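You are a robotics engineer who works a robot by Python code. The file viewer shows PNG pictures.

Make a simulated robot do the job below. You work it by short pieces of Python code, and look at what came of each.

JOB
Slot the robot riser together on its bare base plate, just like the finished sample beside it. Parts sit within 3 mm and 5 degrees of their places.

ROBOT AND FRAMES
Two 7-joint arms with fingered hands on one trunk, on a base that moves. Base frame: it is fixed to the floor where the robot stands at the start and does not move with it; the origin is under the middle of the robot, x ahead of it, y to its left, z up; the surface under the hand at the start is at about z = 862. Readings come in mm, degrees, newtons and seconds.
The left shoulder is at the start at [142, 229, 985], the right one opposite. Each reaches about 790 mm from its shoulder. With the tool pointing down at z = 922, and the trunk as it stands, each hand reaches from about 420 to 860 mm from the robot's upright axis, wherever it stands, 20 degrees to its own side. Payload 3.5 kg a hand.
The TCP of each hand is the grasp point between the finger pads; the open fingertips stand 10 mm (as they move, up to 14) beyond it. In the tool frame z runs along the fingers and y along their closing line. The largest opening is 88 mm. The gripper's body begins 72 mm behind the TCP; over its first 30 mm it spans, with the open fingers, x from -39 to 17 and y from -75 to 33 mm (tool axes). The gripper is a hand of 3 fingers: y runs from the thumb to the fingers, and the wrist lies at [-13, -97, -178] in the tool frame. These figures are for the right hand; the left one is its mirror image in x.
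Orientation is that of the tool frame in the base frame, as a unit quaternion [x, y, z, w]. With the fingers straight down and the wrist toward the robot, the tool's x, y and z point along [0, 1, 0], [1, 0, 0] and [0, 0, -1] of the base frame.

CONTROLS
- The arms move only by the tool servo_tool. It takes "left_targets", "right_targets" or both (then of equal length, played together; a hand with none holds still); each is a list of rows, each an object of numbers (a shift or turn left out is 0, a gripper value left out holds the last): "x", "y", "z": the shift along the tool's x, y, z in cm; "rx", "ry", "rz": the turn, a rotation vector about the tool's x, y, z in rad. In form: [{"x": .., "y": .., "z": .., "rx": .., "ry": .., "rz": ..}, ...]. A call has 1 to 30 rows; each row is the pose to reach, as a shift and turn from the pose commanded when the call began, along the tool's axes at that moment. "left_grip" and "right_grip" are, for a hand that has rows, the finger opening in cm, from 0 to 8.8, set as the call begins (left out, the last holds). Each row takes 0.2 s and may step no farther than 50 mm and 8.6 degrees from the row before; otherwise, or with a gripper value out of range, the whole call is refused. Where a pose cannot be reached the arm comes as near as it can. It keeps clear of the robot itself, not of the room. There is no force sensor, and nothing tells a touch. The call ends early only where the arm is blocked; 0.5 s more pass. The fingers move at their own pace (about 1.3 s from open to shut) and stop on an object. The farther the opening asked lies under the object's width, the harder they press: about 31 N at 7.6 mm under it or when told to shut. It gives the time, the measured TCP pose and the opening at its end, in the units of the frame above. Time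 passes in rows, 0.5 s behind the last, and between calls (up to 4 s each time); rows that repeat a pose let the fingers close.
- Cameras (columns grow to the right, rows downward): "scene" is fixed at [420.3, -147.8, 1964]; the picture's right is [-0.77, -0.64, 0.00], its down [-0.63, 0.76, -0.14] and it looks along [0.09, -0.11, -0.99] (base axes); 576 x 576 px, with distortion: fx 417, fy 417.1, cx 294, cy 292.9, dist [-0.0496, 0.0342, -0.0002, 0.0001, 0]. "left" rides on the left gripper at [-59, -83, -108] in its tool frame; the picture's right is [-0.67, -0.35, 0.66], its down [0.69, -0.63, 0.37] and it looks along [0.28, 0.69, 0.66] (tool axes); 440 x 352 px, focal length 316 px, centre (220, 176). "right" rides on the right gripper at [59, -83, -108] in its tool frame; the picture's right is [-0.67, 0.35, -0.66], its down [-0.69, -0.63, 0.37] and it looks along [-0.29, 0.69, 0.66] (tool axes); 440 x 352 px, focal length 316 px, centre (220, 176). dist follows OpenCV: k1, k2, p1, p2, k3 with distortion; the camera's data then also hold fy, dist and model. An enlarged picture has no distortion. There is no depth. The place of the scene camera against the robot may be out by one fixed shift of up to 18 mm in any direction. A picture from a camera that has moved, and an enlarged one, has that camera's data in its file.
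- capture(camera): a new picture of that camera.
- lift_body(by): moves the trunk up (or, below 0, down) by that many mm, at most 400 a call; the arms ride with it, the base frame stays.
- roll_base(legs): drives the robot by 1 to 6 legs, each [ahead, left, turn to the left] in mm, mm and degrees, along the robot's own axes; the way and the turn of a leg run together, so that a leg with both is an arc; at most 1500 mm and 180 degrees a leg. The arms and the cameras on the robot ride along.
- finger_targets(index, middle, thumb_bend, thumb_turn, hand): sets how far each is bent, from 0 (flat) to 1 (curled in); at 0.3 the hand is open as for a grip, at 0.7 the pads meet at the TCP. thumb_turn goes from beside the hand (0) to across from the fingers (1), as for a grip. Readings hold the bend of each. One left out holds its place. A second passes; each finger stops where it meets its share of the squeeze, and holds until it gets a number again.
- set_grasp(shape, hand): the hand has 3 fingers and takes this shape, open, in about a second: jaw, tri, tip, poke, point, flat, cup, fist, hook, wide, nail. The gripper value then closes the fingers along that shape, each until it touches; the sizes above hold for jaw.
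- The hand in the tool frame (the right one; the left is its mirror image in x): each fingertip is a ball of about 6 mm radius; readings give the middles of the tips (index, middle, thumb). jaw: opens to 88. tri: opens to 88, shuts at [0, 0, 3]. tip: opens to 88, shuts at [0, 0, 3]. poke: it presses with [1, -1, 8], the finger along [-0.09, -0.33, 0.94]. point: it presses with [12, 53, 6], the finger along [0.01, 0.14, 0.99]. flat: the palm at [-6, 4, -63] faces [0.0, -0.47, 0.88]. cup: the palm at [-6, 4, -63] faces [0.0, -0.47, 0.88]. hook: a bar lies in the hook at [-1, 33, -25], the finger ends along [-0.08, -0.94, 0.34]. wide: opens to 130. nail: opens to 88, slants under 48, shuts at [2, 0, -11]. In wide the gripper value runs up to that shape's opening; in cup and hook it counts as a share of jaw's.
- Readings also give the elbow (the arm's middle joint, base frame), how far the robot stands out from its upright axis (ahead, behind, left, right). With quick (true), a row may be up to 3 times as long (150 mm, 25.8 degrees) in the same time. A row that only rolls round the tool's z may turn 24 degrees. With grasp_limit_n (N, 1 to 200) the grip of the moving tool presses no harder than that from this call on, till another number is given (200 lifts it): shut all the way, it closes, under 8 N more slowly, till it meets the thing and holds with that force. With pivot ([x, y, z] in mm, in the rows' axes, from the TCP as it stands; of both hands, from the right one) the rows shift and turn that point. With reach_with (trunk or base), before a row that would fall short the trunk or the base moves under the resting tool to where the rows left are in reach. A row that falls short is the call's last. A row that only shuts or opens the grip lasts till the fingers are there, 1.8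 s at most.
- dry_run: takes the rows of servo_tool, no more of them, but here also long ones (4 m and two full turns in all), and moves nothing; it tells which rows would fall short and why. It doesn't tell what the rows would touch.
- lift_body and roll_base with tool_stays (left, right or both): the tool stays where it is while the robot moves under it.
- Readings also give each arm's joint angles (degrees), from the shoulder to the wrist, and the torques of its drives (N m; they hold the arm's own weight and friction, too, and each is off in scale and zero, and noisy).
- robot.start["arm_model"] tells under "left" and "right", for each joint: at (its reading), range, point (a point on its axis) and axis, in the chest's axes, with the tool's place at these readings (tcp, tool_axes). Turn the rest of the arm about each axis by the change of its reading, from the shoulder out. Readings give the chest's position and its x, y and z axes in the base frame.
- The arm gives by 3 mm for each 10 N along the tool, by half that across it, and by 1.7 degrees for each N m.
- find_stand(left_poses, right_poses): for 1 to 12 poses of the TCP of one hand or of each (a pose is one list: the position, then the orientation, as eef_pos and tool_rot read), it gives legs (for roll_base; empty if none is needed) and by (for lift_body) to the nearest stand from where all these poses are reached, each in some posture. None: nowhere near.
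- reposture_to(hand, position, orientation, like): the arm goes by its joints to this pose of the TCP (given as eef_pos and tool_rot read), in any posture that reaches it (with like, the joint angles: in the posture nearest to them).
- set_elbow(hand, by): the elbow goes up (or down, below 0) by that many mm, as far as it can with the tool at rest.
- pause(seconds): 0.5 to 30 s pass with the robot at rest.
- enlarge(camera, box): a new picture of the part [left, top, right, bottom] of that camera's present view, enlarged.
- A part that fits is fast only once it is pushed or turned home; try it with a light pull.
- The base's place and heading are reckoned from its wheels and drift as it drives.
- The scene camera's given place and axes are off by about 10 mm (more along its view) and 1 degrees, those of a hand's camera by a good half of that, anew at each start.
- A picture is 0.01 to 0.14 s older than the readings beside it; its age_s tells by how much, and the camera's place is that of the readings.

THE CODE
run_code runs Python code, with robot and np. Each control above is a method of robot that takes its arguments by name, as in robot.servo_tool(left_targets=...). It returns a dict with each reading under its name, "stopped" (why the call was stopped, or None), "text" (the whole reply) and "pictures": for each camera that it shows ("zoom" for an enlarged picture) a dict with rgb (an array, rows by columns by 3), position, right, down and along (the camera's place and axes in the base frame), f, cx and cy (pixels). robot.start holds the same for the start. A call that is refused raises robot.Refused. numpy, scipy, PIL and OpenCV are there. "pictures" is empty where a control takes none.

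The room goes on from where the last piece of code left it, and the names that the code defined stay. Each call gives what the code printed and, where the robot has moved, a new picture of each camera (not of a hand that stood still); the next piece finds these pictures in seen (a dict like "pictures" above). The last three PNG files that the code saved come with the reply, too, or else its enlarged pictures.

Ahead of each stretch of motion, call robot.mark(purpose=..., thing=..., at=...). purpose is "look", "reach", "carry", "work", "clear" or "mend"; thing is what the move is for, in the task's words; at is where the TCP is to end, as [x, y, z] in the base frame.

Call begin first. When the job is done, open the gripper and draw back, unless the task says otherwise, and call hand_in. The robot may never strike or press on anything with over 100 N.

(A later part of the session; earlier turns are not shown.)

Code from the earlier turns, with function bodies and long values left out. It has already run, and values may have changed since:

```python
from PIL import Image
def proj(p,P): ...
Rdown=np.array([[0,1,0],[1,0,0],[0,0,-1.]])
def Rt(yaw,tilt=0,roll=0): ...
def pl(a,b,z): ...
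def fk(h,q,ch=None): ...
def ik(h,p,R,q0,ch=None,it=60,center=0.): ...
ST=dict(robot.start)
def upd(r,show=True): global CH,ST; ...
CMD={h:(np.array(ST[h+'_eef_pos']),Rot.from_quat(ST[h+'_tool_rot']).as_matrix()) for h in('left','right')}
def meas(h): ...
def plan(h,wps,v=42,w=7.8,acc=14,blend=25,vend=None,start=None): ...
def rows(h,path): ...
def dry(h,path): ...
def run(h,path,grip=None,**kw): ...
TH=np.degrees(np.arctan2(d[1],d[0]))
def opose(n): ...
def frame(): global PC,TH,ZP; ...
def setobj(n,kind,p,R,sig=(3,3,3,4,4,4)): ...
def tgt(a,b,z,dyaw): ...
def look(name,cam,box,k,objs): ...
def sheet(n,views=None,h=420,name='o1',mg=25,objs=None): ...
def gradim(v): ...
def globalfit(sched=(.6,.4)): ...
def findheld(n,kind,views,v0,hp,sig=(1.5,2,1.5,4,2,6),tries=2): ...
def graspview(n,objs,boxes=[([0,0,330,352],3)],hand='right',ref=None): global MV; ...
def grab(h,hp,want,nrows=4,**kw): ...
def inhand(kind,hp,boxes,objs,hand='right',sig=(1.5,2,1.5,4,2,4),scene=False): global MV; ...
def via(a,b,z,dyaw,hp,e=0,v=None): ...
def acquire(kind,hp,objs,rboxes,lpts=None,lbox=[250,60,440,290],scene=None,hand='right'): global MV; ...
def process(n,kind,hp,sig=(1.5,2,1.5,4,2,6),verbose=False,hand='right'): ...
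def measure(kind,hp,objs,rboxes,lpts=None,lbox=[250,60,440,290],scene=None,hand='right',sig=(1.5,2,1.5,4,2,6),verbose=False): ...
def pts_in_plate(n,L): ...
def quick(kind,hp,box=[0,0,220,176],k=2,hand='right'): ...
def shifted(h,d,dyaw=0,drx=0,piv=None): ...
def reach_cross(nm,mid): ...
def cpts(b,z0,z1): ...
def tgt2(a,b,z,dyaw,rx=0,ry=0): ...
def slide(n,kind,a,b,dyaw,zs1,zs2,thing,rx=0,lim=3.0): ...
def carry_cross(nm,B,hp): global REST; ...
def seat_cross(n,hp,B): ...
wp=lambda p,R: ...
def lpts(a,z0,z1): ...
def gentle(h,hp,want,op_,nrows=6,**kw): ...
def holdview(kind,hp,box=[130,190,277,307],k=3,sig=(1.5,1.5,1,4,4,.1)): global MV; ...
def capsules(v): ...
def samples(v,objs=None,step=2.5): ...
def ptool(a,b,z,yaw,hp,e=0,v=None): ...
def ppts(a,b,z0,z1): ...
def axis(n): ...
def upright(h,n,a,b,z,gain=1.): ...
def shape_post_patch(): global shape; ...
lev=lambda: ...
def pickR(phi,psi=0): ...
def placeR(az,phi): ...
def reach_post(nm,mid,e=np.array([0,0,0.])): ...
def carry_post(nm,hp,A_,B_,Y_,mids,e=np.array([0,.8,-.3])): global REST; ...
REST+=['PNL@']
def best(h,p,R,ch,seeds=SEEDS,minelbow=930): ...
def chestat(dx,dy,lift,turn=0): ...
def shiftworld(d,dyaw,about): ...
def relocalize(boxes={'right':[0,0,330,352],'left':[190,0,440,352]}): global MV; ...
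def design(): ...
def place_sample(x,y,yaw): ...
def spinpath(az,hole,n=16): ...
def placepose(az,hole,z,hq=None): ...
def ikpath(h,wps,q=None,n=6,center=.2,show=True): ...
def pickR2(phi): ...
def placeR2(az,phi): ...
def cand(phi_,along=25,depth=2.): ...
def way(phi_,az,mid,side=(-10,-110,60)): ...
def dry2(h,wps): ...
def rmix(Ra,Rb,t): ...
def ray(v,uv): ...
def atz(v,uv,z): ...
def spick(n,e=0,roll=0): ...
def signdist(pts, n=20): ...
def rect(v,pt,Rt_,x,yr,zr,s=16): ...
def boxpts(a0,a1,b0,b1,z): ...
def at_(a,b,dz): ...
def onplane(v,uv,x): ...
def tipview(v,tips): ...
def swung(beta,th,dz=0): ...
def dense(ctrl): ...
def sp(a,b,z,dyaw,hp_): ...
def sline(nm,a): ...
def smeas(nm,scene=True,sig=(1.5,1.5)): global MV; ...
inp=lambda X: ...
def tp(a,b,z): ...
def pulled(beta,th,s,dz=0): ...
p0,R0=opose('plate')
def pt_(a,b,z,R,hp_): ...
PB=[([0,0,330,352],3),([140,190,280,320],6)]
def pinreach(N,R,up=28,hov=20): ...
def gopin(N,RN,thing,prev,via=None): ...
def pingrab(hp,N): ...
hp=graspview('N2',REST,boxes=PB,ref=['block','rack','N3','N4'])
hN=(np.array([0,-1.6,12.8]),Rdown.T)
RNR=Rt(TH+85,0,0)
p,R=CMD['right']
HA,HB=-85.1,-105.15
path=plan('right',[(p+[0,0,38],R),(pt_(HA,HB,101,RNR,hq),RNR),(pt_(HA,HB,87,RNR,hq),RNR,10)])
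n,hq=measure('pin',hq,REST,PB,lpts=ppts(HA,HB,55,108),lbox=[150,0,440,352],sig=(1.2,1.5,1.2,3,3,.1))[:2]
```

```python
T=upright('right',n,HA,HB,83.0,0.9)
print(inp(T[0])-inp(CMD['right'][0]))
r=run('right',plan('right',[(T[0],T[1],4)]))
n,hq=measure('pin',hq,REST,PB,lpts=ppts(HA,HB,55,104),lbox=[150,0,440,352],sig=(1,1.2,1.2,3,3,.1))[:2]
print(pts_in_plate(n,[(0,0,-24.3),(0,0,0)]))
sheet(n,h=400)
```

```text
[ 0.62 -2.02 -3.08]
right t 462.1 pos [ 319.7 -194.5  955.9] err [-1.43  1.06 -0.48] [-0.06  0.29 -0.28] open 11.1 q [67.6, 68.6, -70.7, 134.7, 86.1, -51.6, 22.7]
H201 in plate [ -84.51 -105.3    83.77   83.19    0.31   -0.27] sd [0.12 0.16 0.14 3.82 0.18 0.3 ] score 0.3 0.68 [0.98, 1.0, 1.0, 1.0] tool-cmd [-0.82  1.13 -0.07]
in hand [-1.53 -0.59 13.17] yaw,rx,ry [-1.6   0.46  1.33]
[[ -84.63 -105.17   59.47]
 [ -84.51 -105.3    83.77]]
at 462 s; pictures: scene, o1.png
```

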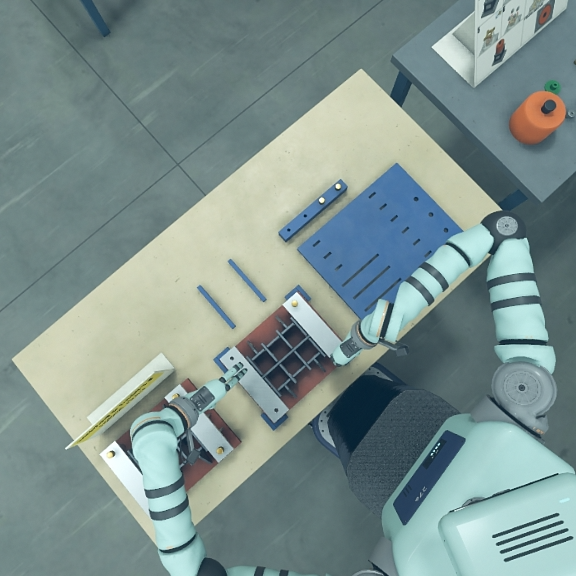

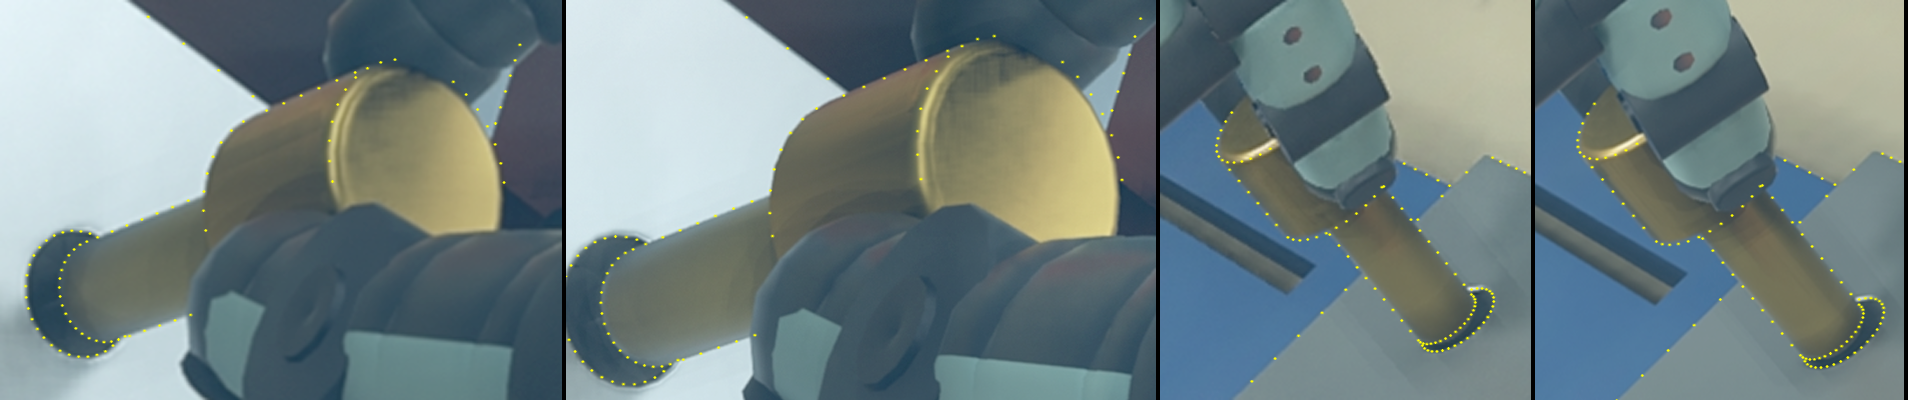

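```python
T=shifted('right',(-0.4,0,-15))
r=run('right',plan('right',[(T[0],T[1],4)]))
n,hq=measure('pin',hq,REST,PB,lpts=ppts(HA,HB,55,100),lbox=[150,0,440,352],sig=(1,1.5,2.5,4,4,.1))[:2]
print(pts_in_plate(n,[(0,0,-24.3),(0,0,0)]))
sheet(n,h=400)
```

```text
right t 463.8 pos [ 320.  -194.7  939. ] err [-0.73  0.8  -2.38] [-0.18  0.2  -0.4 ] open 11.1 q [65.5, 67.3, -71.5, 133.3, 83.4, -50.8, 22.0]
H202 in plate [ -83.86 -104.91   68.01   82.5     3.47    0.23] sd [0.15 0.19 0.15 3.96 0.45 0.83] score 0.29 0.67 [0.99, 1.0, 1.0, 1.0] tool-cmd [ 1.14  1.4  -0.99]
in hand [-0.73 -0.86 13.01] yaw,rx,ry [-2.37  3.56  1.81]
[[ -85.34 -104.81   43.75]
 [ -83.86 -104.91   68.01]]
at 464 s; pictures: scene, right
```

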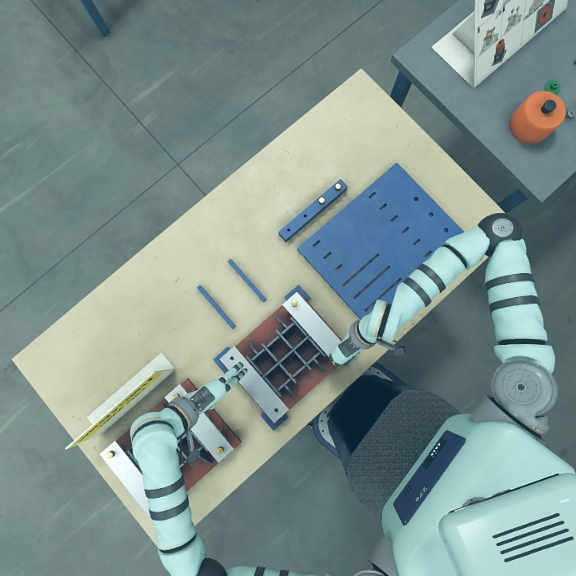

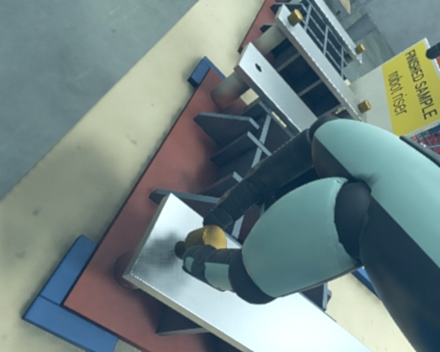

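```python
T=shifted('right',(-1.4,-0.2,-13.5))
robot.mark(purpose='work',thing='press pin 2 home',at=T[0].tolist())
r=run('right',plan('right',[(T[0],T[1],4)]))
n,hq=measure('pin',hq,REST,PB,lpts=ppts(HA,HB,55,90),lbox=[150,0,440,352],sig=(1,1.5,2.5,4,4,.1))[:2]
print(pts_in_plate(n,[(0,0,-24.3),(0,0,0)]))
sheet(n,h=400,name='o3')
```

```text
right t 464.8 pos [ 318.2 -193.8  928.1] err [-1.12  1.67  0.22] [ 0.03  0.05 -0.41] open 11.6 q [63.7, 66.6, -72.0, 132.8, 80.9, -50.1, 21.8]
H203 in plate [ -84.59 -105.11   57.67   82.62    0.23    0.79] sd [0.2  0.28 0.18 3.99 0.76 1.25] score 0.26 0.66 [0.9, 1.0, 1.0, 1.0] tool-cmd [0.89 1.49 0.84]
in hand [-1.65 -0.81 11.68] yaw,rx,ry [-2.16  0.44  2.45]
[[ -84.72 -105.43   33.37]
 [ -84.59 -105.11   57.67]]
at 465 s; pictures: scene, right, o3.png
```

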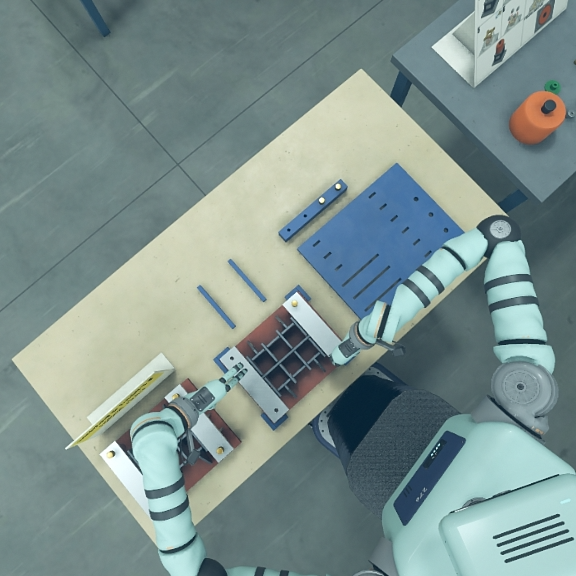

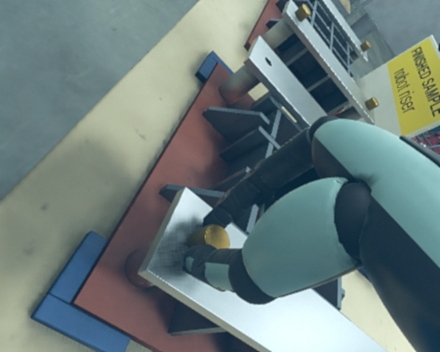

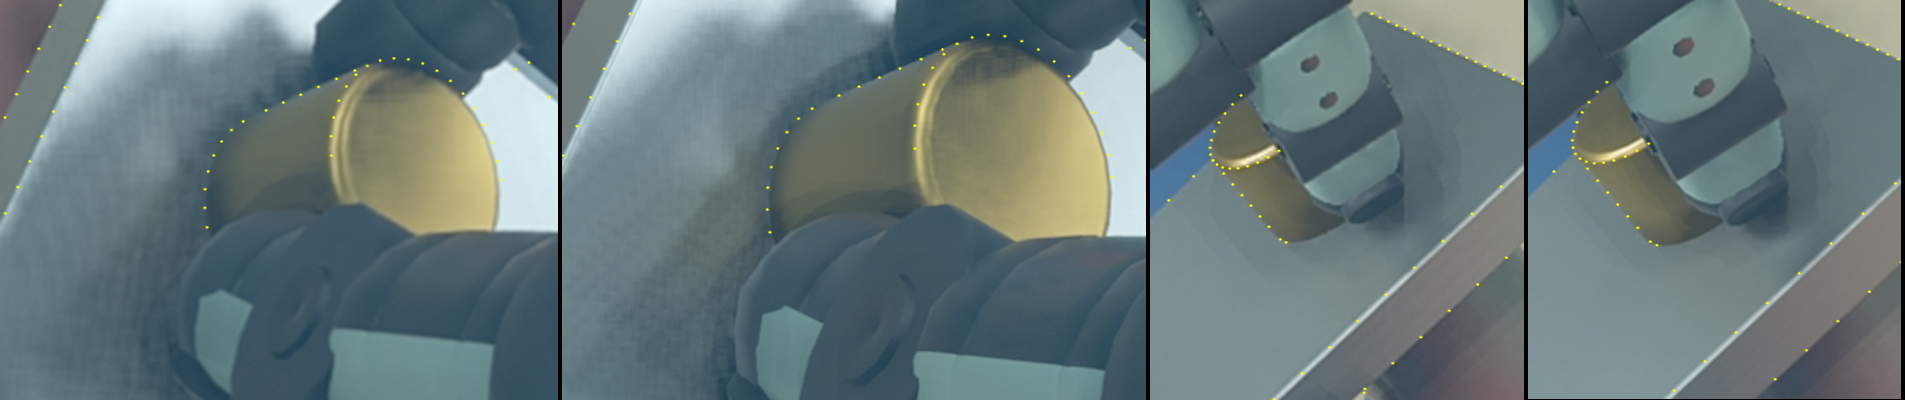

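View /workdir/runs/start0/o3.png

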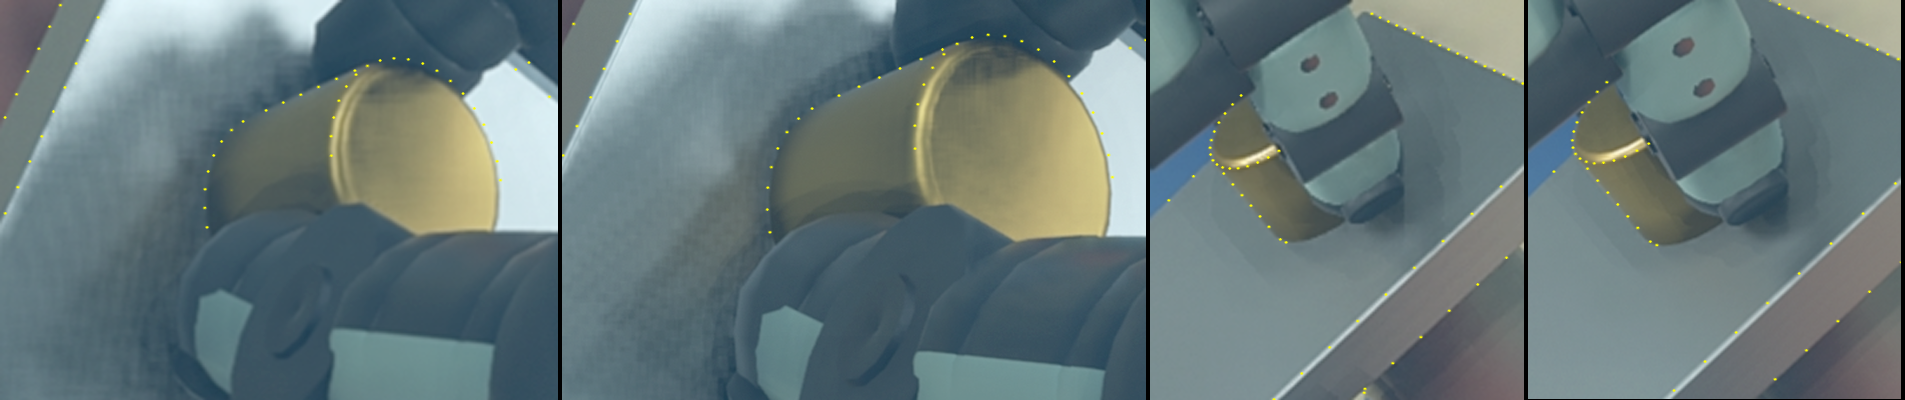

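```python
setobj('NNR@','pin',tgt(-84.8,-105.1,57.7,0)[0],R0,sig=(1,1,1,.1,2,2));REST.append('NNR@')
c=robot.capture(camera='left')['pictures']['left']
im=np.ascontiguousarray(c['rgb']).copy()
pL,RL=meas('left')
def viewfrom(c,pL,RL,pn,Rn,P):
    Pq=(np.array(P)-pn)@Rn@RL.T+pL
    return proj(c,Pq)
import cv2
im=cv2.resize(im,None,fx=2,fy=2)
for (pn,Rn,col) in [(pl(60,240,1045),Rt(TH-90,-14),(255,0,0)),(pl(40,240,1045),Rt(TH-90,-14),(0,255,0)),(pl(60,230,1045),Rt(TH-90,-14),(0,0,255))]:
    for a in(85,-85):
        uv=viewfrom(c,pL,RL,pn,Rn,[pl(a,105,ZP+58),pl(a,105,ZP+100)])
        cv2.line(im,tuple((uv[0]*2).astype(int).tolist()),tuple((uv[1]*2).astype(int).tolist()),col,2)
Image.fromarray(im).save('o1.png')
print(dry2('left',[(pl(60,240,1045),Rt(TH-90,-14))]))
print(inp(pL),ST['left_joint angles'])
gN=opose('N3')[0]+[0,0,12.6]
for yw in (20,30):
    path,gN=gopin('N3',Rt(TH+yw,0,0),'','')
    print(yw,len(path),dry('right',path))
    for y2 in (30,45,60):
        R2=Rt(TH+y2,0,0);RN=Rt(TH+yw,0,0)
        print('   ',y2,dry2('right',[(CMD['right'][0]+[0,0,35],CMD['right'][1]),(gN+[0,0,50],RN),(gN,RN),(gN+[0,0,75],RN),(pl(85,105,ZP+112),R2),(pl(85,105,ZP+69),R2)]))
```

```text
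every row is in reach
[ 37.5  132.62 188.78] [72.1, 55.0, -53.3, 81.6, 151.4, -85.2, -39.7]
dry 17 every row is in reach
20 17 True
    30 right hand would fall short: row 6 (row 6: the arm would meet the other arm; short by 23.0 mm and 0.0 degrees; the last pose is in reach with the trun
    45 every row is in reach
    60 every row is in reach
dry 17 every row is in reach
30 17 True
    30 right hand would fall short: row 6 (row 6: the arm would meet the other arm; short by 23.0 mm and 0.0 degrees; the last pose is in reach with the trun
    45 every row is in reach
    60 every row is in reach
at 465 s; pictures: scene, o1.png
```

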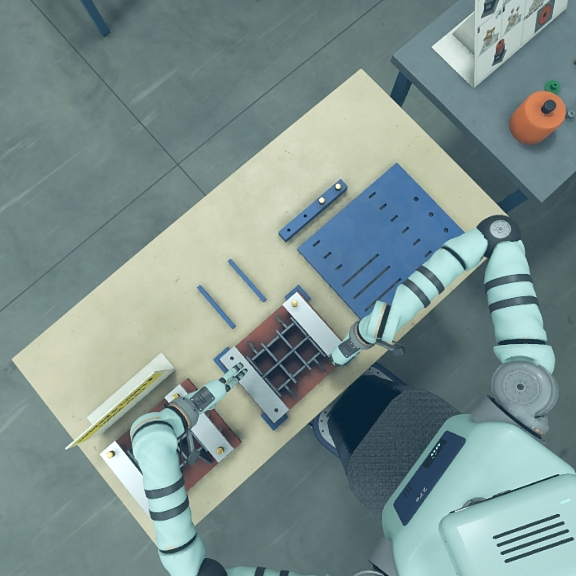

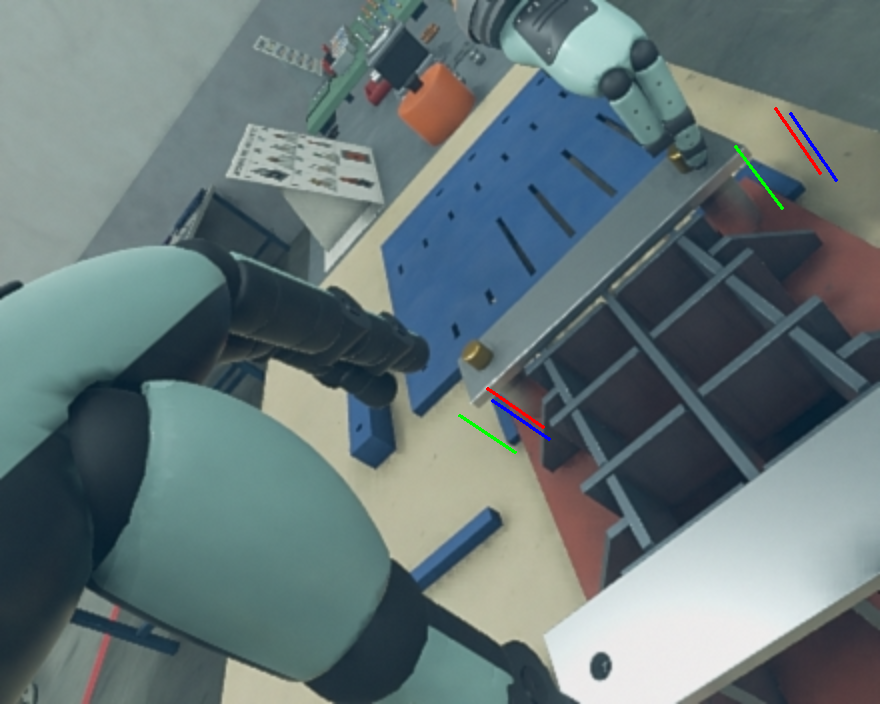

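```python
def run2(pr,plft,**kw):
    n_=max(len(pr),len(plft));pr=pr+[pr[-1]]*(n_-len(pr));plft=plft+[plft[-1]]*(n_-len(plft));assert n_<=30
    r=upd(robot.servo_tool(right_targets=rows('right',pr),left_targets=rows('left',plft),**kw))
    if r.get('stopped'):
        print(r['text']);CMD['right']=meas('right');CMD['left']=meas('left');return r
    CMD['right']=pr[-1];CMD['left']=plft[-1]
    for h in('right','left'):
        p,R=meas(h);print(h,'t',ST['clock'],'pos',p,'err',p-CMD[h][0],'open',ST[h+'_opening'],'q',ST[h+'_joint angles'])
    return r
LP=(pl(45,240,1045),Rt(TH-90,-14))
lp=plan('left',[(LP[0],LP[1],16)],acc=6)
q=np.array(ST['left_joint angles'])
for pp,RR in lp: q,e=ik('left',pp,RR,q,center=.3)
print('left elbow',inp(fk('left',q)[2][3]),q,len(lp))
RN=Rt(TH+20,0,0)
path,gN=gopin('N3',RN,'pin 3','pin 2')
ok=dry('left',lp)
if ok and fk('left',q)[2][3][2]>1030:
    robot.mark(purpose='clear',thing='pin 2',at=path[4][0].tolist())
    r=run('right',path[:1]*3,grip=2.7)
    robot.mark(purpose='reach',thing='pin 3',at=gN.tolist())
    r=run2(path[2:],lp)
    hp=graspview('N3',REST,boxes=PB,ref=['block','rack','N3','N4'])
    sheet('N3',h=400)
```

```text
left elbow [-215.84  361.53  247.91] [  61.47   44.25  -18.94   62.85  150.05 -127.66  -26.82] 9
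dry 9 every row is in reach
right t 465.9 pos [ 319.6 -195.   928.4] err [ 0.28  0.47 -1.48] [-0.07  0.18 -0.4 ] open 27.6 q [63.8, 66.7, -72.0, 132.8, 81.1, -50.2, 21.8]
right t 469.9 pos [ 611.  -490.8  910.8] err [-0.54  0.34 -1.09] open 30.4 q [66.3, 65.6, -70.4, 66.3, 98.1, -44.8, 18.2]
left t 469.9 pos [ 505.9  123.6 1043.2] err [-0.15 -0.79 -1.8 ] open 87.5 q [66.8, 55.0, -40.9, 65.3, 158.5, -110.2, -41.0]
view corr [ 0.94  0.71  0.37 -0.01 -0.03  0.08] n 298 med 0.03 score 0.26
tool-cmd [ 0.55  0.02 -1.47] [-0.21  0.3   0.24]
in hand [ 0.17 -0.36 31.13] yaw,rx,ry [-20.24   0.25  -0.25]
at 470 s; pictures: scene, right, left, o1.png
```

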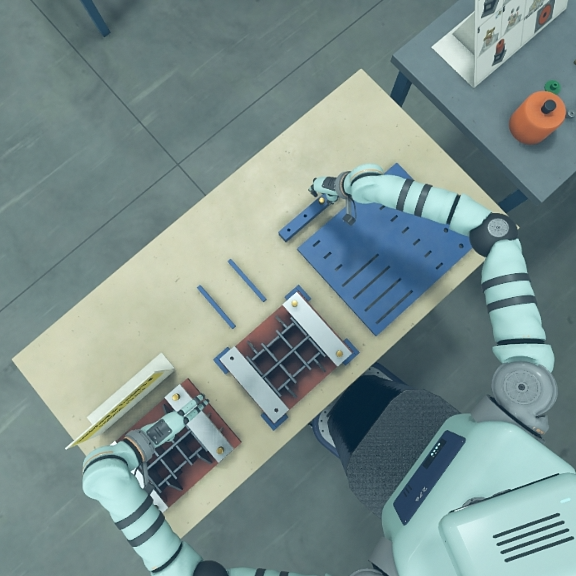

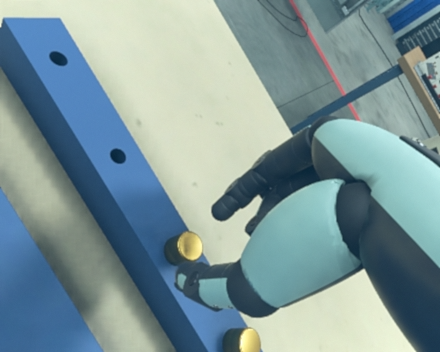

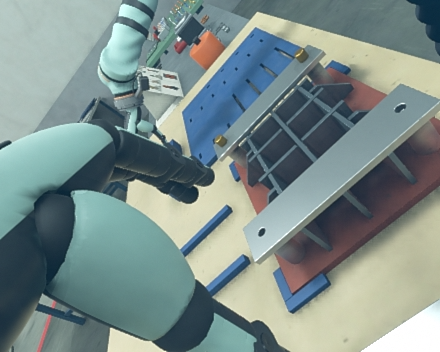

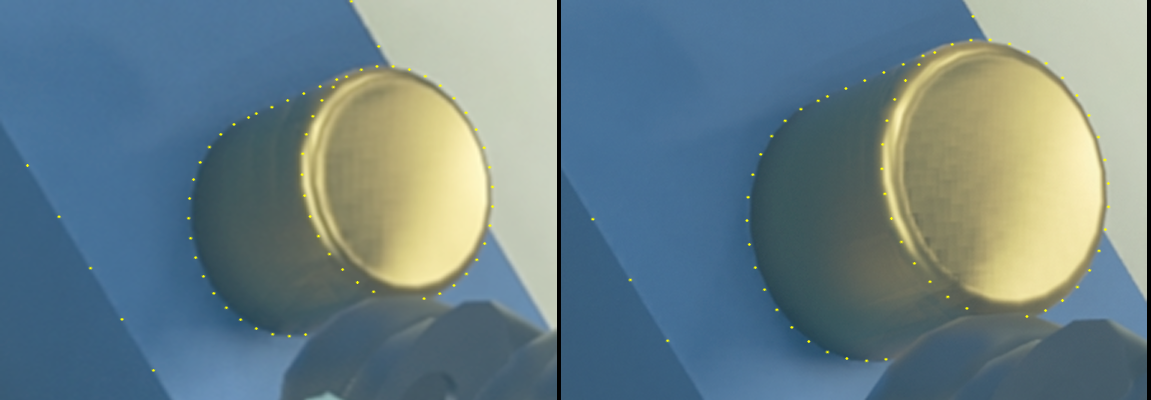

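```python
r=pingrab(hp,'N3')
hp=graspview('N3',REST,boxes=PB,ref=['block','rack','N4'])
tips=np.array(ST['right_fingertips']);gap=np.linalg.norm(tips[0]-tips[2])
print('gap',gap)
if abs(hp[0][0])<1.6 and 21<gap<25.5:
    REST.remove('N3')
    p,R=CMD['right']
    robot.mark(purpose='carry',thing='pin 3 to the far-left hole',at=pl(85,105,ZP+71).tolist())
    r=run('right',plan('right',[(p+[0,0,40],R,12)]))
    n,hq=holdview('pin',hN,box=[140,190,280,320],k=6)
    sheet(n,h=400)
    HA,HB=85.7,105.35
    for y2 in (30,40,50,60):
        R2=Rt(TH+y2,0,0);p,R=CMD['right']
        path=plan('right',[(p+[0,0,38],R),(pt_(HA,HB,101,R2,hq),R2),(pt_(HA,HB,87,R2,hq),R2,10)])
        q=np.array(ST['right_joint angles']);els=[]
        for pp,RR in path:
            q,e=ik('right',pp,RR,q,center=.3);els.append(fk('right',q)[2][3])
        print(y2,len(path),dry('right',path+[(pt_(HA,HB,55,R2,hq),R2)]),q,inp(els[-1]),min(e[2] for e in els))
```

```text
right t 471.3 pos [ 609.6 -490.2  892.3] err [-2.17  0.82 -0.96] [-0.18  0.15  0.13] open 30.4 q [64.8, 64.3, -70.5, 65.5, 96.7, -42.9, 17.8]
right t 473.1 pos [ 609.6 -490.3  892.2] err [-2.17  0.72 -1.06] [-0.18  0.15  0.13] open 15.0 q [64.8, 64.3, -70.5, 65.4, 96.7, -42.9, 17.8]
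{'right_fingertips': [[-0.6, 11.6, 2.8], [-6.4, -3.0, -47.9], [-0.2, -11.0, 2.1]]}
view corr [ 1.38  0.02  0.76 -0.03 -0.07  0.09] n 195 med 0.03 score 0.0
tool-cmd [-1.06  1.02 -0.32] [-0.09  0.36  0.33]
in hand [-1.27  0.7  13.65] yaw,rx,ry [-20.33   0.14  -0.33]
gap 22.61437595866842
right t 474.2 pos [ 611.8 -492.3  932.6] err [ 0.03 -1.28 -0.66] [-0.18  0.15  0.13] open 15.0 q [67.8, 67.0, -69.4, 67.9, 98.8, -47.8, 19.7]
score 0.39 [0.83 0.35 1.09 3.95 0.3  0.58]
in hand [-2.46  1.14 14.73] yaw,rx,ry [-0.21  0.41  0.52]
dry 18 every row is in reach
30 17 True [ 83.84  18.42 -69.86  76.96  70.84 -81.77  83.26] [ -52.79 -233.67  286.08] 1145.446573772996
dry 18 every row is in reach
40 17 True [ 82.05  19.93 -67.71  77.22  72.16 -75.93  68.88] [ -51.84 -244.37  279.99] 1139.3567862031196
dry 18 every row is in reach
50 17 True [ 80.4   20.73 -65.22  76.2   75.67 -71.36  53.37] [ -52.   -251.43  273.73] 1133.0973780635334
dry 18 every row is in reach
60 17 True [ 78.75  20.61 -62.03  73.9   81.14 -69.03  36.98] [ -53.36 -254.07  266.49] 1125.8551124269836
at 474 s; pictures: scene, right, o1.png
```

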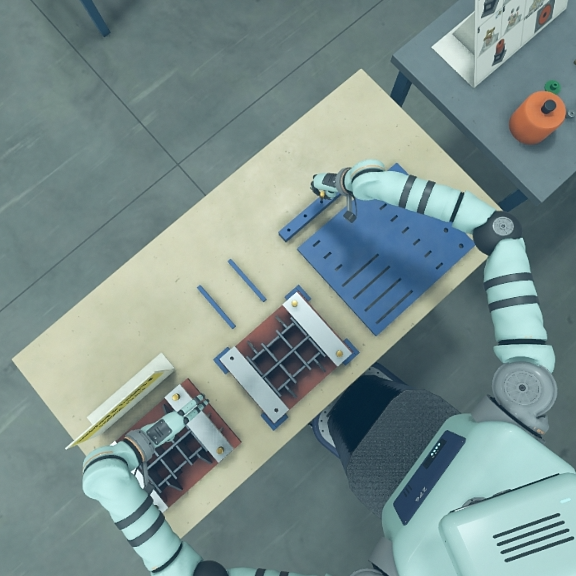

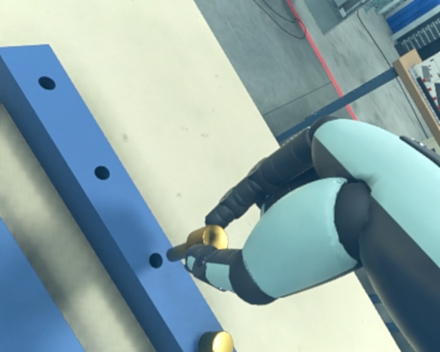

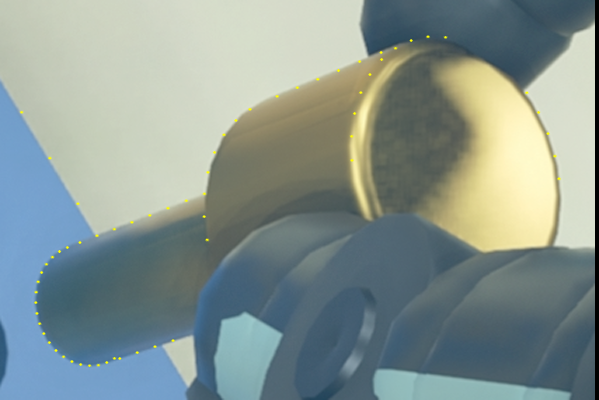

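```python
hq=(hq[0]+np.array([0.4,-0.4,-0.8]),hq[1])
R2=Rt(TH+45,0,0);p,R=CMD['right']
path=plan('right',[(p+[0,0,38],R),(pt_(HA,HB,101,R2,hq),R2),(pt_(HA,HB,88,R2,hq),R2,10)])
r=run('right',path)
LB=[190,100,440,352]
n,hq=measure('pin',hq,REST,PB,lpts=ppts(HA,HB,55,108),lbox=[190,40,440,330],sig=(1.2,1.5,1.2,3,3,.1))[:2]
print(pts_in_plate(n,[(0,0,-24.3),(0,0,0)]))
sheet(n,h=400)
```

```text
right t 478.7 pos [522.2 -13.4 958.7] err [-0.17  0.46 -2.54] [ 0.05  0.1  -0.25] open 13.8 q [88.1, 23.2, -77.7, 78.3, 76.8, -65.2, 65.4]
H207 in plate [ 85.76 106.48  86.    43.79   0.91  -1.07] sd [0.14 0.2  0.21 3.9  0.24 0.26] score 0.3 0.63 [1.0, 1.0, 0.99, 1.0] tool-cmd [ 0.25  1.23 -1.75]
in hand [-2.17  0.69 14.17] yaw,rx,ry [-1.08  0.87 -1.1 ]
[[ 85.82 107.07  61.71]
 [ 85.76 106.48  86.  ]]
at 479 s; pictures: scene, right
```

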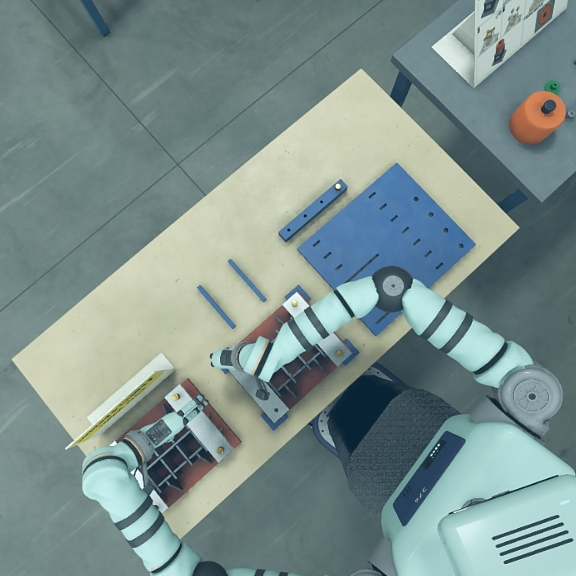

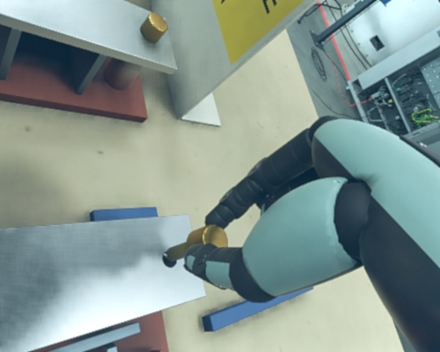

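```python
T=upright('right',n,HA,HB,83.0,0.9)
print(inp(T[0])-inp(CMD['right'][0]))
r=run('right',plan('right',[(T[0],T[1],4)]))
LB=[190,40,440,330]
n,hq=measure('pin',hq,REST,PB,lpts=ppts(HA,HB,55,104),lbox=LB,sig=(1,1.2,1.2,3,3,.1))[:2]
print(pts_in_plate(n,[(0,0,-24.3),(0,0,0)]))
sheet(n,h=400,name='o2')
```

```text
[-0.01 -0.63 -2.99]
right t 479.4 pos [521.3 -13.6 956.7] err [-0.95  0.88 -1.55] [-0.03 -0.04 -0.25] open 13.8 q [88.6, 22.6, -78.1, 77.2, 78.0, -66.4, 64.9]
H208 in plate [ 86.07 105.35  84.3   42.34  -0.48   0.28] sd [0.15 0.2  0.21 3.96 0.22 0.25] score 0.3 0.6 [1.0, 1.0, 0.99, 1.0] tool-cmd [ 0.68  0.98 -0.78]
in hand [-2.04  0.64 13.88] yaw,rx,ry [-2.59  0.6  -0.91]
[[ 86.12 105.11  60.  ]
 [ 86.07 105.35  84.3 ]]
at 479 s; pictures: scene
```

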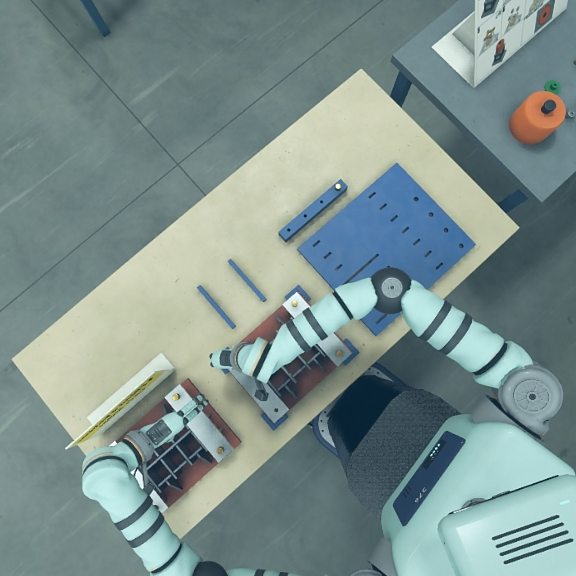

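View /workdir/runs/start0/o2.png

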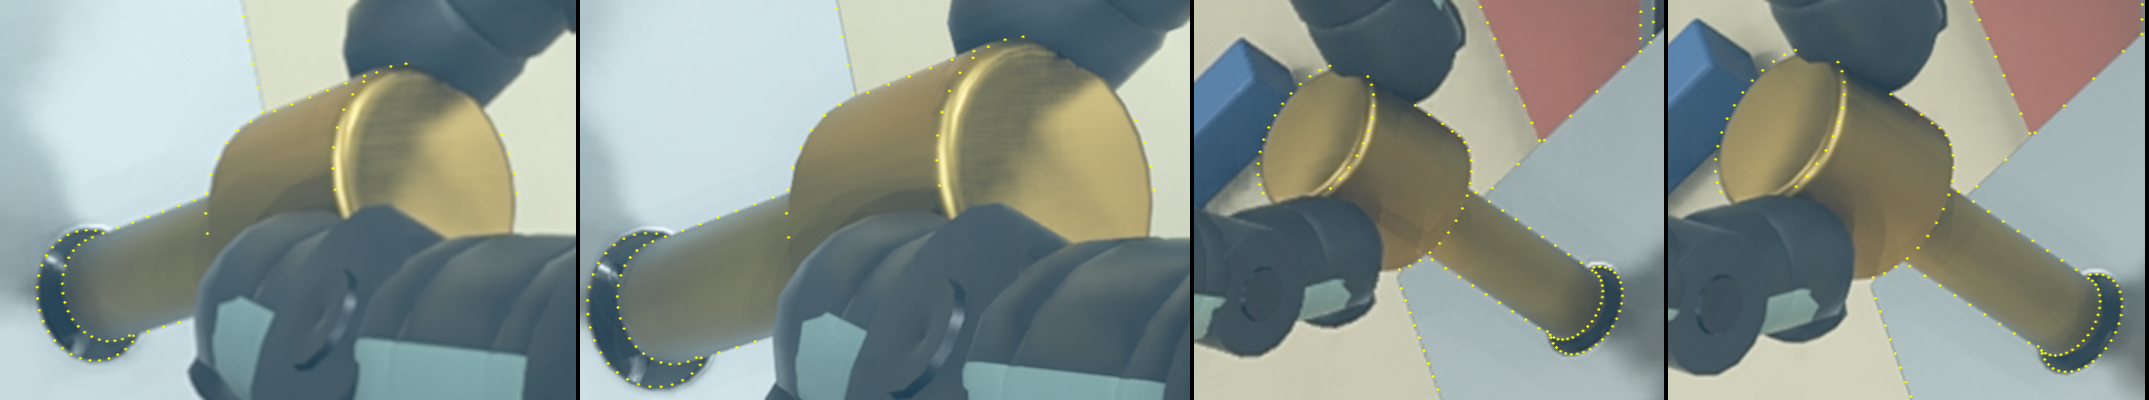

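```python
T=shifted('right',(-0.4,0.1,-15.5))
r=run('right',plan('right',[(T[0],T[1],4)]))
n,hq=measure('pin',hq,REST,PB,lpts=ppts(HA,HB,55,100),lbox=LB,sig=(1,1.5,2.5,4,4,.1))[:2]
print(pts_in_plate(n,[(0,0,-24.3),(0,0,0)]))
sheet(n,h=400,name='o1')
```

```text
right t 480.6 pos [520.7 -14.6 942. ] err [-1.17 -0.28 -0.75] [-0.19 -0.09 -0.25] open 13.7 q [87.2, 21.7, -78.7, 76.3, 76.0, -65.2, 64.8]
H209 in plate [ 85.69 105.58  69.    42.64  -1.96   1.96] sd [0.15 0.2  0.22 3.98 0.51 0.53] score 0.28 0.63 [1.0, 1.0, 0.99, 1.0] tool-cmd [ 0.62  1.52 -0.36]
in hand [-2.41  0.49 14.11] yaw,rx,ry [-2.26 -0.76  0.78]
[[ 85.64 104.41  44.73]
 [ 85.69 105.58  69.  ]]
at 481 s; pictures: scene, right
```

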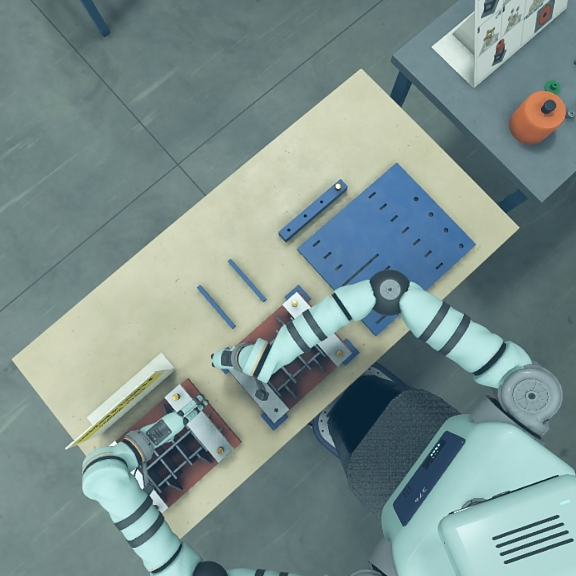

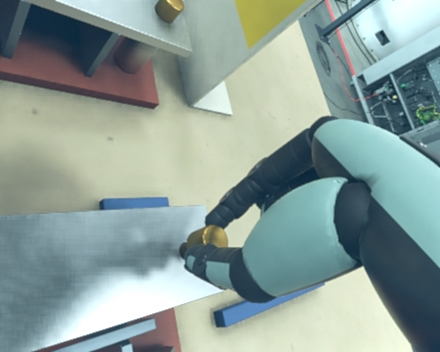

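```python
T=shifted('right',(-0.2,-0.4,-14.3))
robot.mark(purpose='work',thing='press pin 3 home',at=T[0].tolist())
r=run('right',plan('right',[(T[0],T[1],4)]))
n,hq=measure('pin',hq,REST,PB,lpts=ppts(HA,HB,55,90),lbox=LB,sig=(1,1.5,2.5,4,4,.1))[:2]
print(pts_in_plate(n,[(0,0,-24.3),(0,0,0)]))
sheet(n,h=400,name='o3')
```

```text
right t 481.7 pos [522.2 -13.7 929.9] err [0.6  0.98 1.45] [-0.03 -0.04 -0.25] open 14.1 q [86.0, 21.1, -79.1, 75.4, 74.6, -63.9, 64.2]
H210 in plate [ 85.79 104.7   57.94  41.9   -0.36   1.04] sd [0.19 0.24 0.22 4.   0.59 0.86] score 0.27 0.65 [1.0, 1.0, 0.95, 1.0] tool-cmd [1.15 0.87 2.24]
in hand [-2.14  0.27 13.48] yaw,rx,ry [-2.97  0.8  -0.03]
[[ 85.57 104.29  33.65]
 [ 85.79 104.7   57.94]]
at 482 s; pictures: scene, right
```

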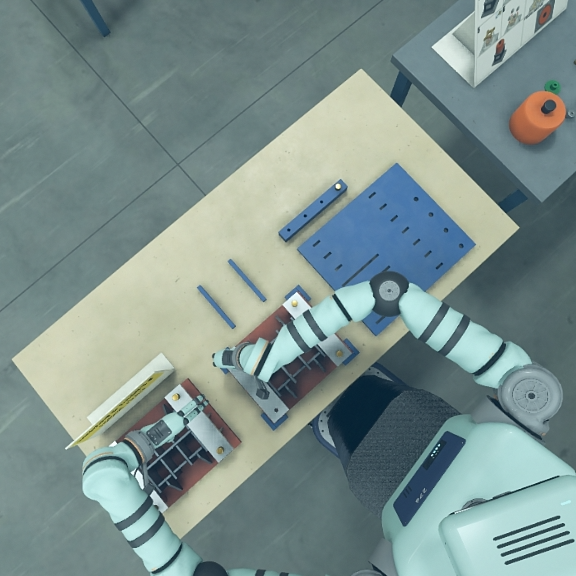

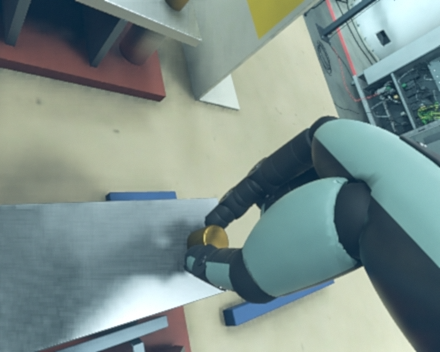

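View /workdir/runs/start0/o3.png

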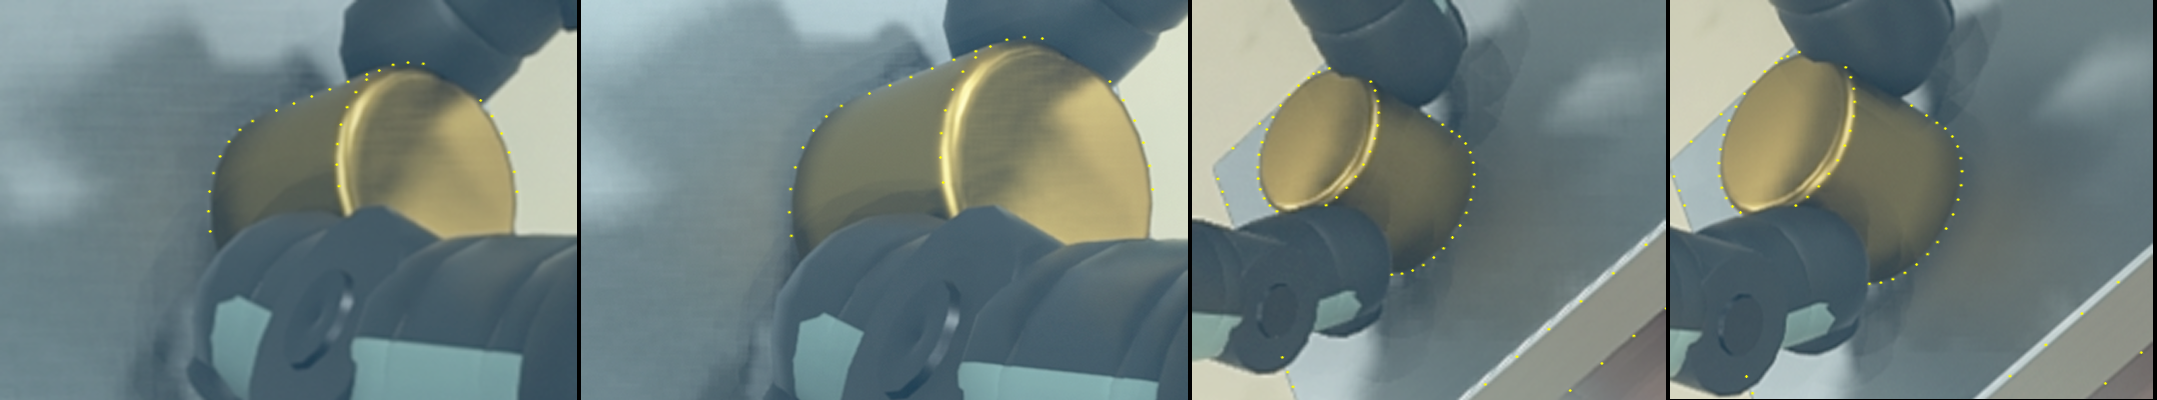

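```python
setobj('NFL@','pin',tgt(85.7,105,57.8,0)[0],R0,sig=(1,1,1,.1,2,2));REST.append('NFL@')
RN=Rt(TH+20,0,0)
path,gN=gopin('N4',RN,'pin 4','pin 3')
ok=dry('right',path+[(gN,RN)])
if ok:
    robot.mark(purpose='clear',thing='pin 3',at=path[4][0].tolist())
    r=run('right',path[:1]*3,grip=2.7)
    robot.mark(purpose='reach',thing='pin 4',at=gN.tolist())
    r=run('right',path[2:])
    hp=graspview('N4',REST,boxes=PB,ref=['block','rack','N4'])
    sheet('N4',h=400)
```

```text
dry 21 every row is in reach
right t 482.8 pos [521.9 -14.  930.4] err [ 0.3   0.68 -0.05] [-0.14 -0.24 -0.24] open 26.7 q [86.1, 21.3, -79.1, 75.9, 74.5, -64.2, 64.7]
right t 487.4 pos [ 600.9 -549.5  911.9] err [-0.77  0.9   0.01] [-0.01  0.16 -0.03] open 29.9 q [63.6, 68.6, -68.2, 60.5, 109.1, -44.9, 3.7]
view corr [ 1.36 -0.   -1.02 -0.05 -0.03  0.1 ] n 260 med 0.04 score 0.24
tool-cmd [0.49 0.65 1.08] [-0.1   0.15  0.06]
in hand [-0.5  -0.51 33.68] yaw,rx,ry [-20.06   0.12  -0.12]
at 487 s; pictures: scene, right, o1.png
```

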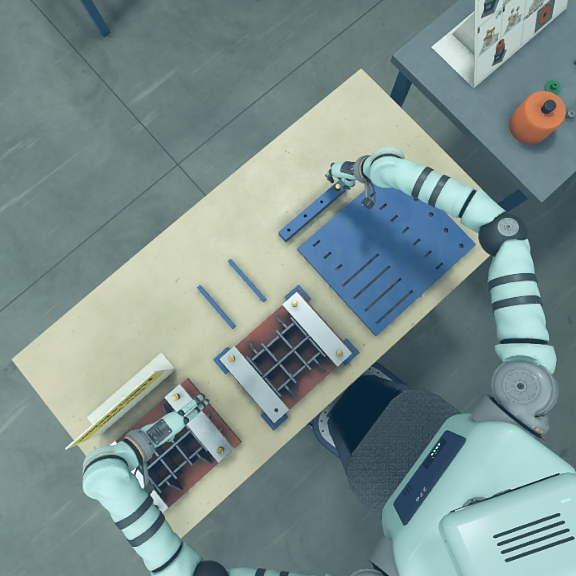

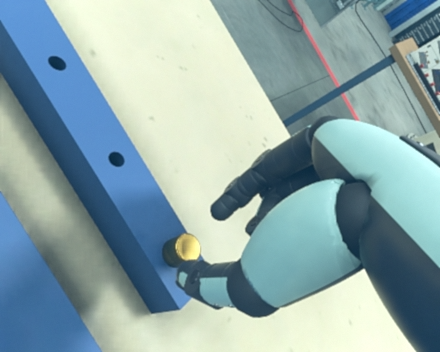

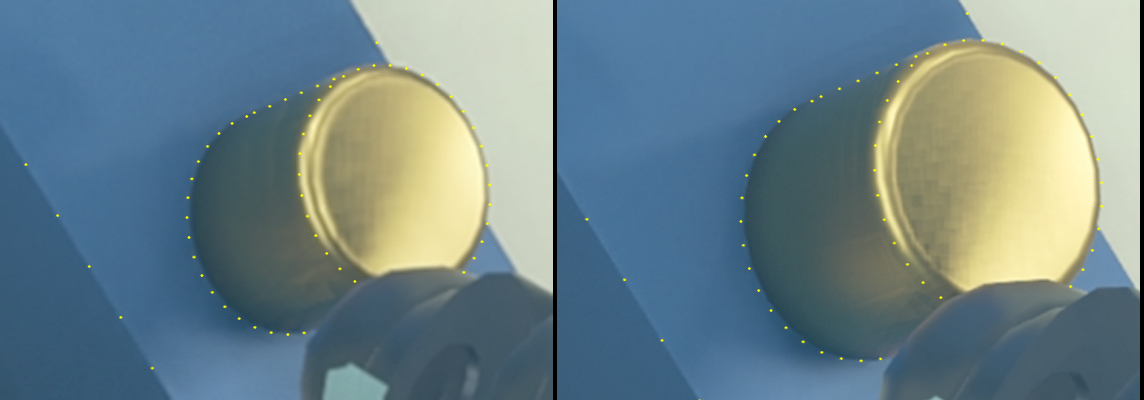

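```python
print(ST['right_fingertips'],ST['right_opening'])
print({k:v for k,v in ST.items() if 'right' in k})
v=look('rchk','right',[140,190,280,320],6,REST)
Image.fromarray(v['rgb']).save('o2.png')
```

```text
[[0.5, 18.6, 2.9], [-7.1, -3.0, -39.9], [0.2, -20.6, 2.6]] 29.9
{'right_eef_pos': [600.9, -549.5, 911.9], 'right_tool_rot': [0.639, 0.769, -0.001, -0.001], 'right_opening': 29.9, 'right_shape': 'tip', 'right_bend': [0.58, 0.93, 0.57, 1.0], 'right_fingertips': [[0.5, 18.6, 2.9], [-7.1, -3.0, -39.9], [0.2, -20.6, 2.6]], 'right_joint angles': [63.6, 68.6, -68.2, 60.5, 109.1, -44.9, 3.7], 'right_joint torques': [9.0, 6.05, 3.72, -0.38, 0.09, 0.4, 0.02], 'right_elbow': [225.2, -578.9, 1165.4], "right joints allow a turn about the tool's z of": [110.0, -30.0]}
at 487 s; pictures: o2.png
```

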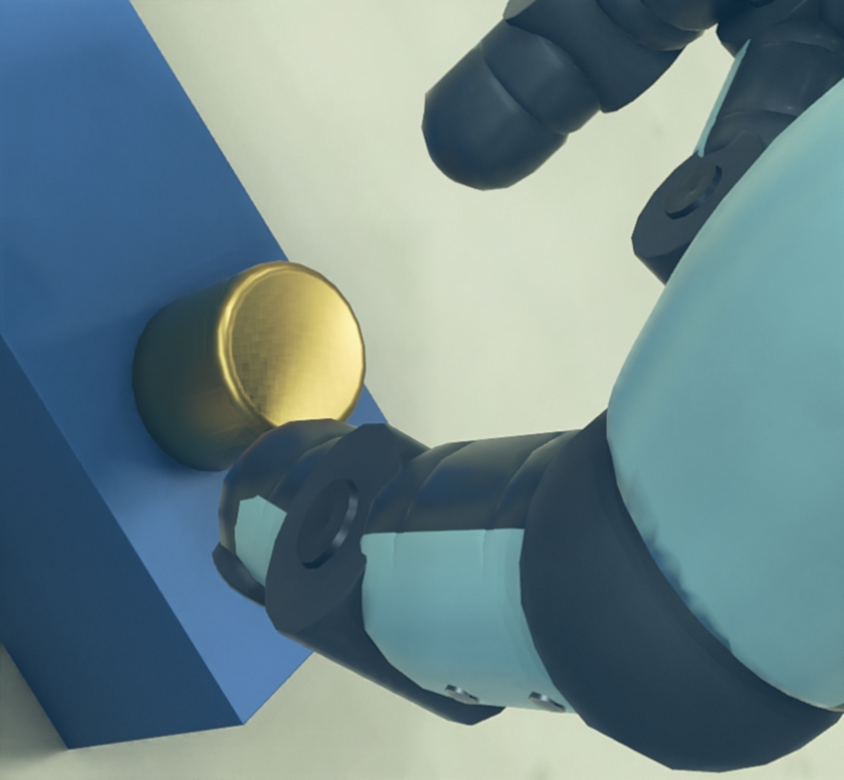

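```python
r=pingrab((hp[0]+[-0.6,0,0],hp[1]),'N4')
hp=graspview('N4',REST,boxes=PB,ref=['block','rack'])
tips=np.array(ST['right_fingertips']);gap=np.linalg.norm(tips[0]-tips[2])
print('gap',gap)
if abs(hp[0][0])<1.8 and 21<gap<25.5:
    REST.remove('N4')
    p,R=CMD['right']
    robot.mark(purpose='carry',thing='pin 4 to the near-left hole',at=pl(-85,105,ZP+71).tolist())
    r=run('right',plan('right',[(p+[0,0,40],R,12)]))
    n,hq=holdview('pin',hN,box=[140,190,280,320],k=6)
    sheet(n,h=400)
    HA,HB=-84.4,104.8
    for y2 in (40,55,70,85,100):
        R2=Rt(TH+y2,0,0);p,R=CMD['right']
        path=plan('right',[(p+[0,0,48],R),(pt_(HA,HB,108,R2,hq),R2),(pt_(HA,HB,87,R2,hq),R2,10)])
        q=np.array(ST['right_joint angles']);els=[]
        for pp,RR in path:
            q,e=ik('right',pp,RR,q,center=.3);els.append(fk('right',q)[2][3])
        print(y2,len(path),dry('right',path+[(pt_(HA,HB,55,R2,hq),R2)]),q,inp(els[-1]),min(e[2] for e in els))
```

```text
right t 488.5 pos [ 600.2 -548.8  891.6] err [-1.79  2.76  0.89] [-0.01  0.16 -0.03] open 29.9 q [61.8, 66.6, -67.8, 58.5, 108.5, -42.9, 1.8]
right t 490.2 pos [ 600.2 -548.9  891.4] err [-1.79  2.66  0.69] [-0.01  0.16 -0.03] open 12.3 q [61.8, 66.6, -67.8, 58.5, 108.5, -42.9, 1.8]
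{'right_fingertips': [[1.0, 11.9, 2.9], [-7.0, -2.6, -46.7], [-0.1, -10.5, 2.3]]}
view corr [ 1.45 -0.64 -0.91 -0.13 -0.01  0.17] n 165 med 0.03 score 0.0
tool-cmd [0.23 2.32 1.13] [-0.12  0.22  0.09]
in hand [-1.01 -0.7  12.55] yaw,rx,ry [-20.09   0.15  -0.19]
gap 22.435017272112805
right t 491.6 pos [ 600.4 -550.5  934.2] err [-1.59  1.06  3.49] [ 0.    0.   -0.03] open 12.3 q [64.8, 70.2, -67.1, 62.3, 109.0, -47.6, 5.7]
score 0.38 [0.83 0.34 1.08 3.94 0.3  0.59]
in hand [-1.85  1.27 13.84] yaw,rx,ry [-0.18  0.96  0.95]
dry 22 every row is in reach
40 21 True [ 86.19  19.48 -77.99 109.22  72.65 -95.79 109.8 ] [ -49.92 -234.31  296.42] 1149.680043895297
dry 22 every row is in reach
55 21 True [ 81.68  22.46 -74.25 109.67  70.56 -85.52  87.1 ] [ -49.13 -256.93  279.03] 1138.3999462989998
dry 22 every row is in reach
70 21 True [ 77.76  24.11 -70.17 107.97  74.1  -77.19  63.04] [ -51.15 -272.34  263.23] 1122.5959582304988
dry 22 every row is in reach
85 21 True [ 75.15  24.35 -66.52 104.27  82.99 -72.4   38.53] [ -53.86 -278.55  252.  ] 1111.3709163164076
dry 22 every row is in reach
100 21 True [ 72.53  22.44 -61.91  98.8   94.91 -74.54  15.39] [ -58.91 -274.34  237.82] 1097.1948493370369
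at 492 s; pictures: scene, right, o1.png
```

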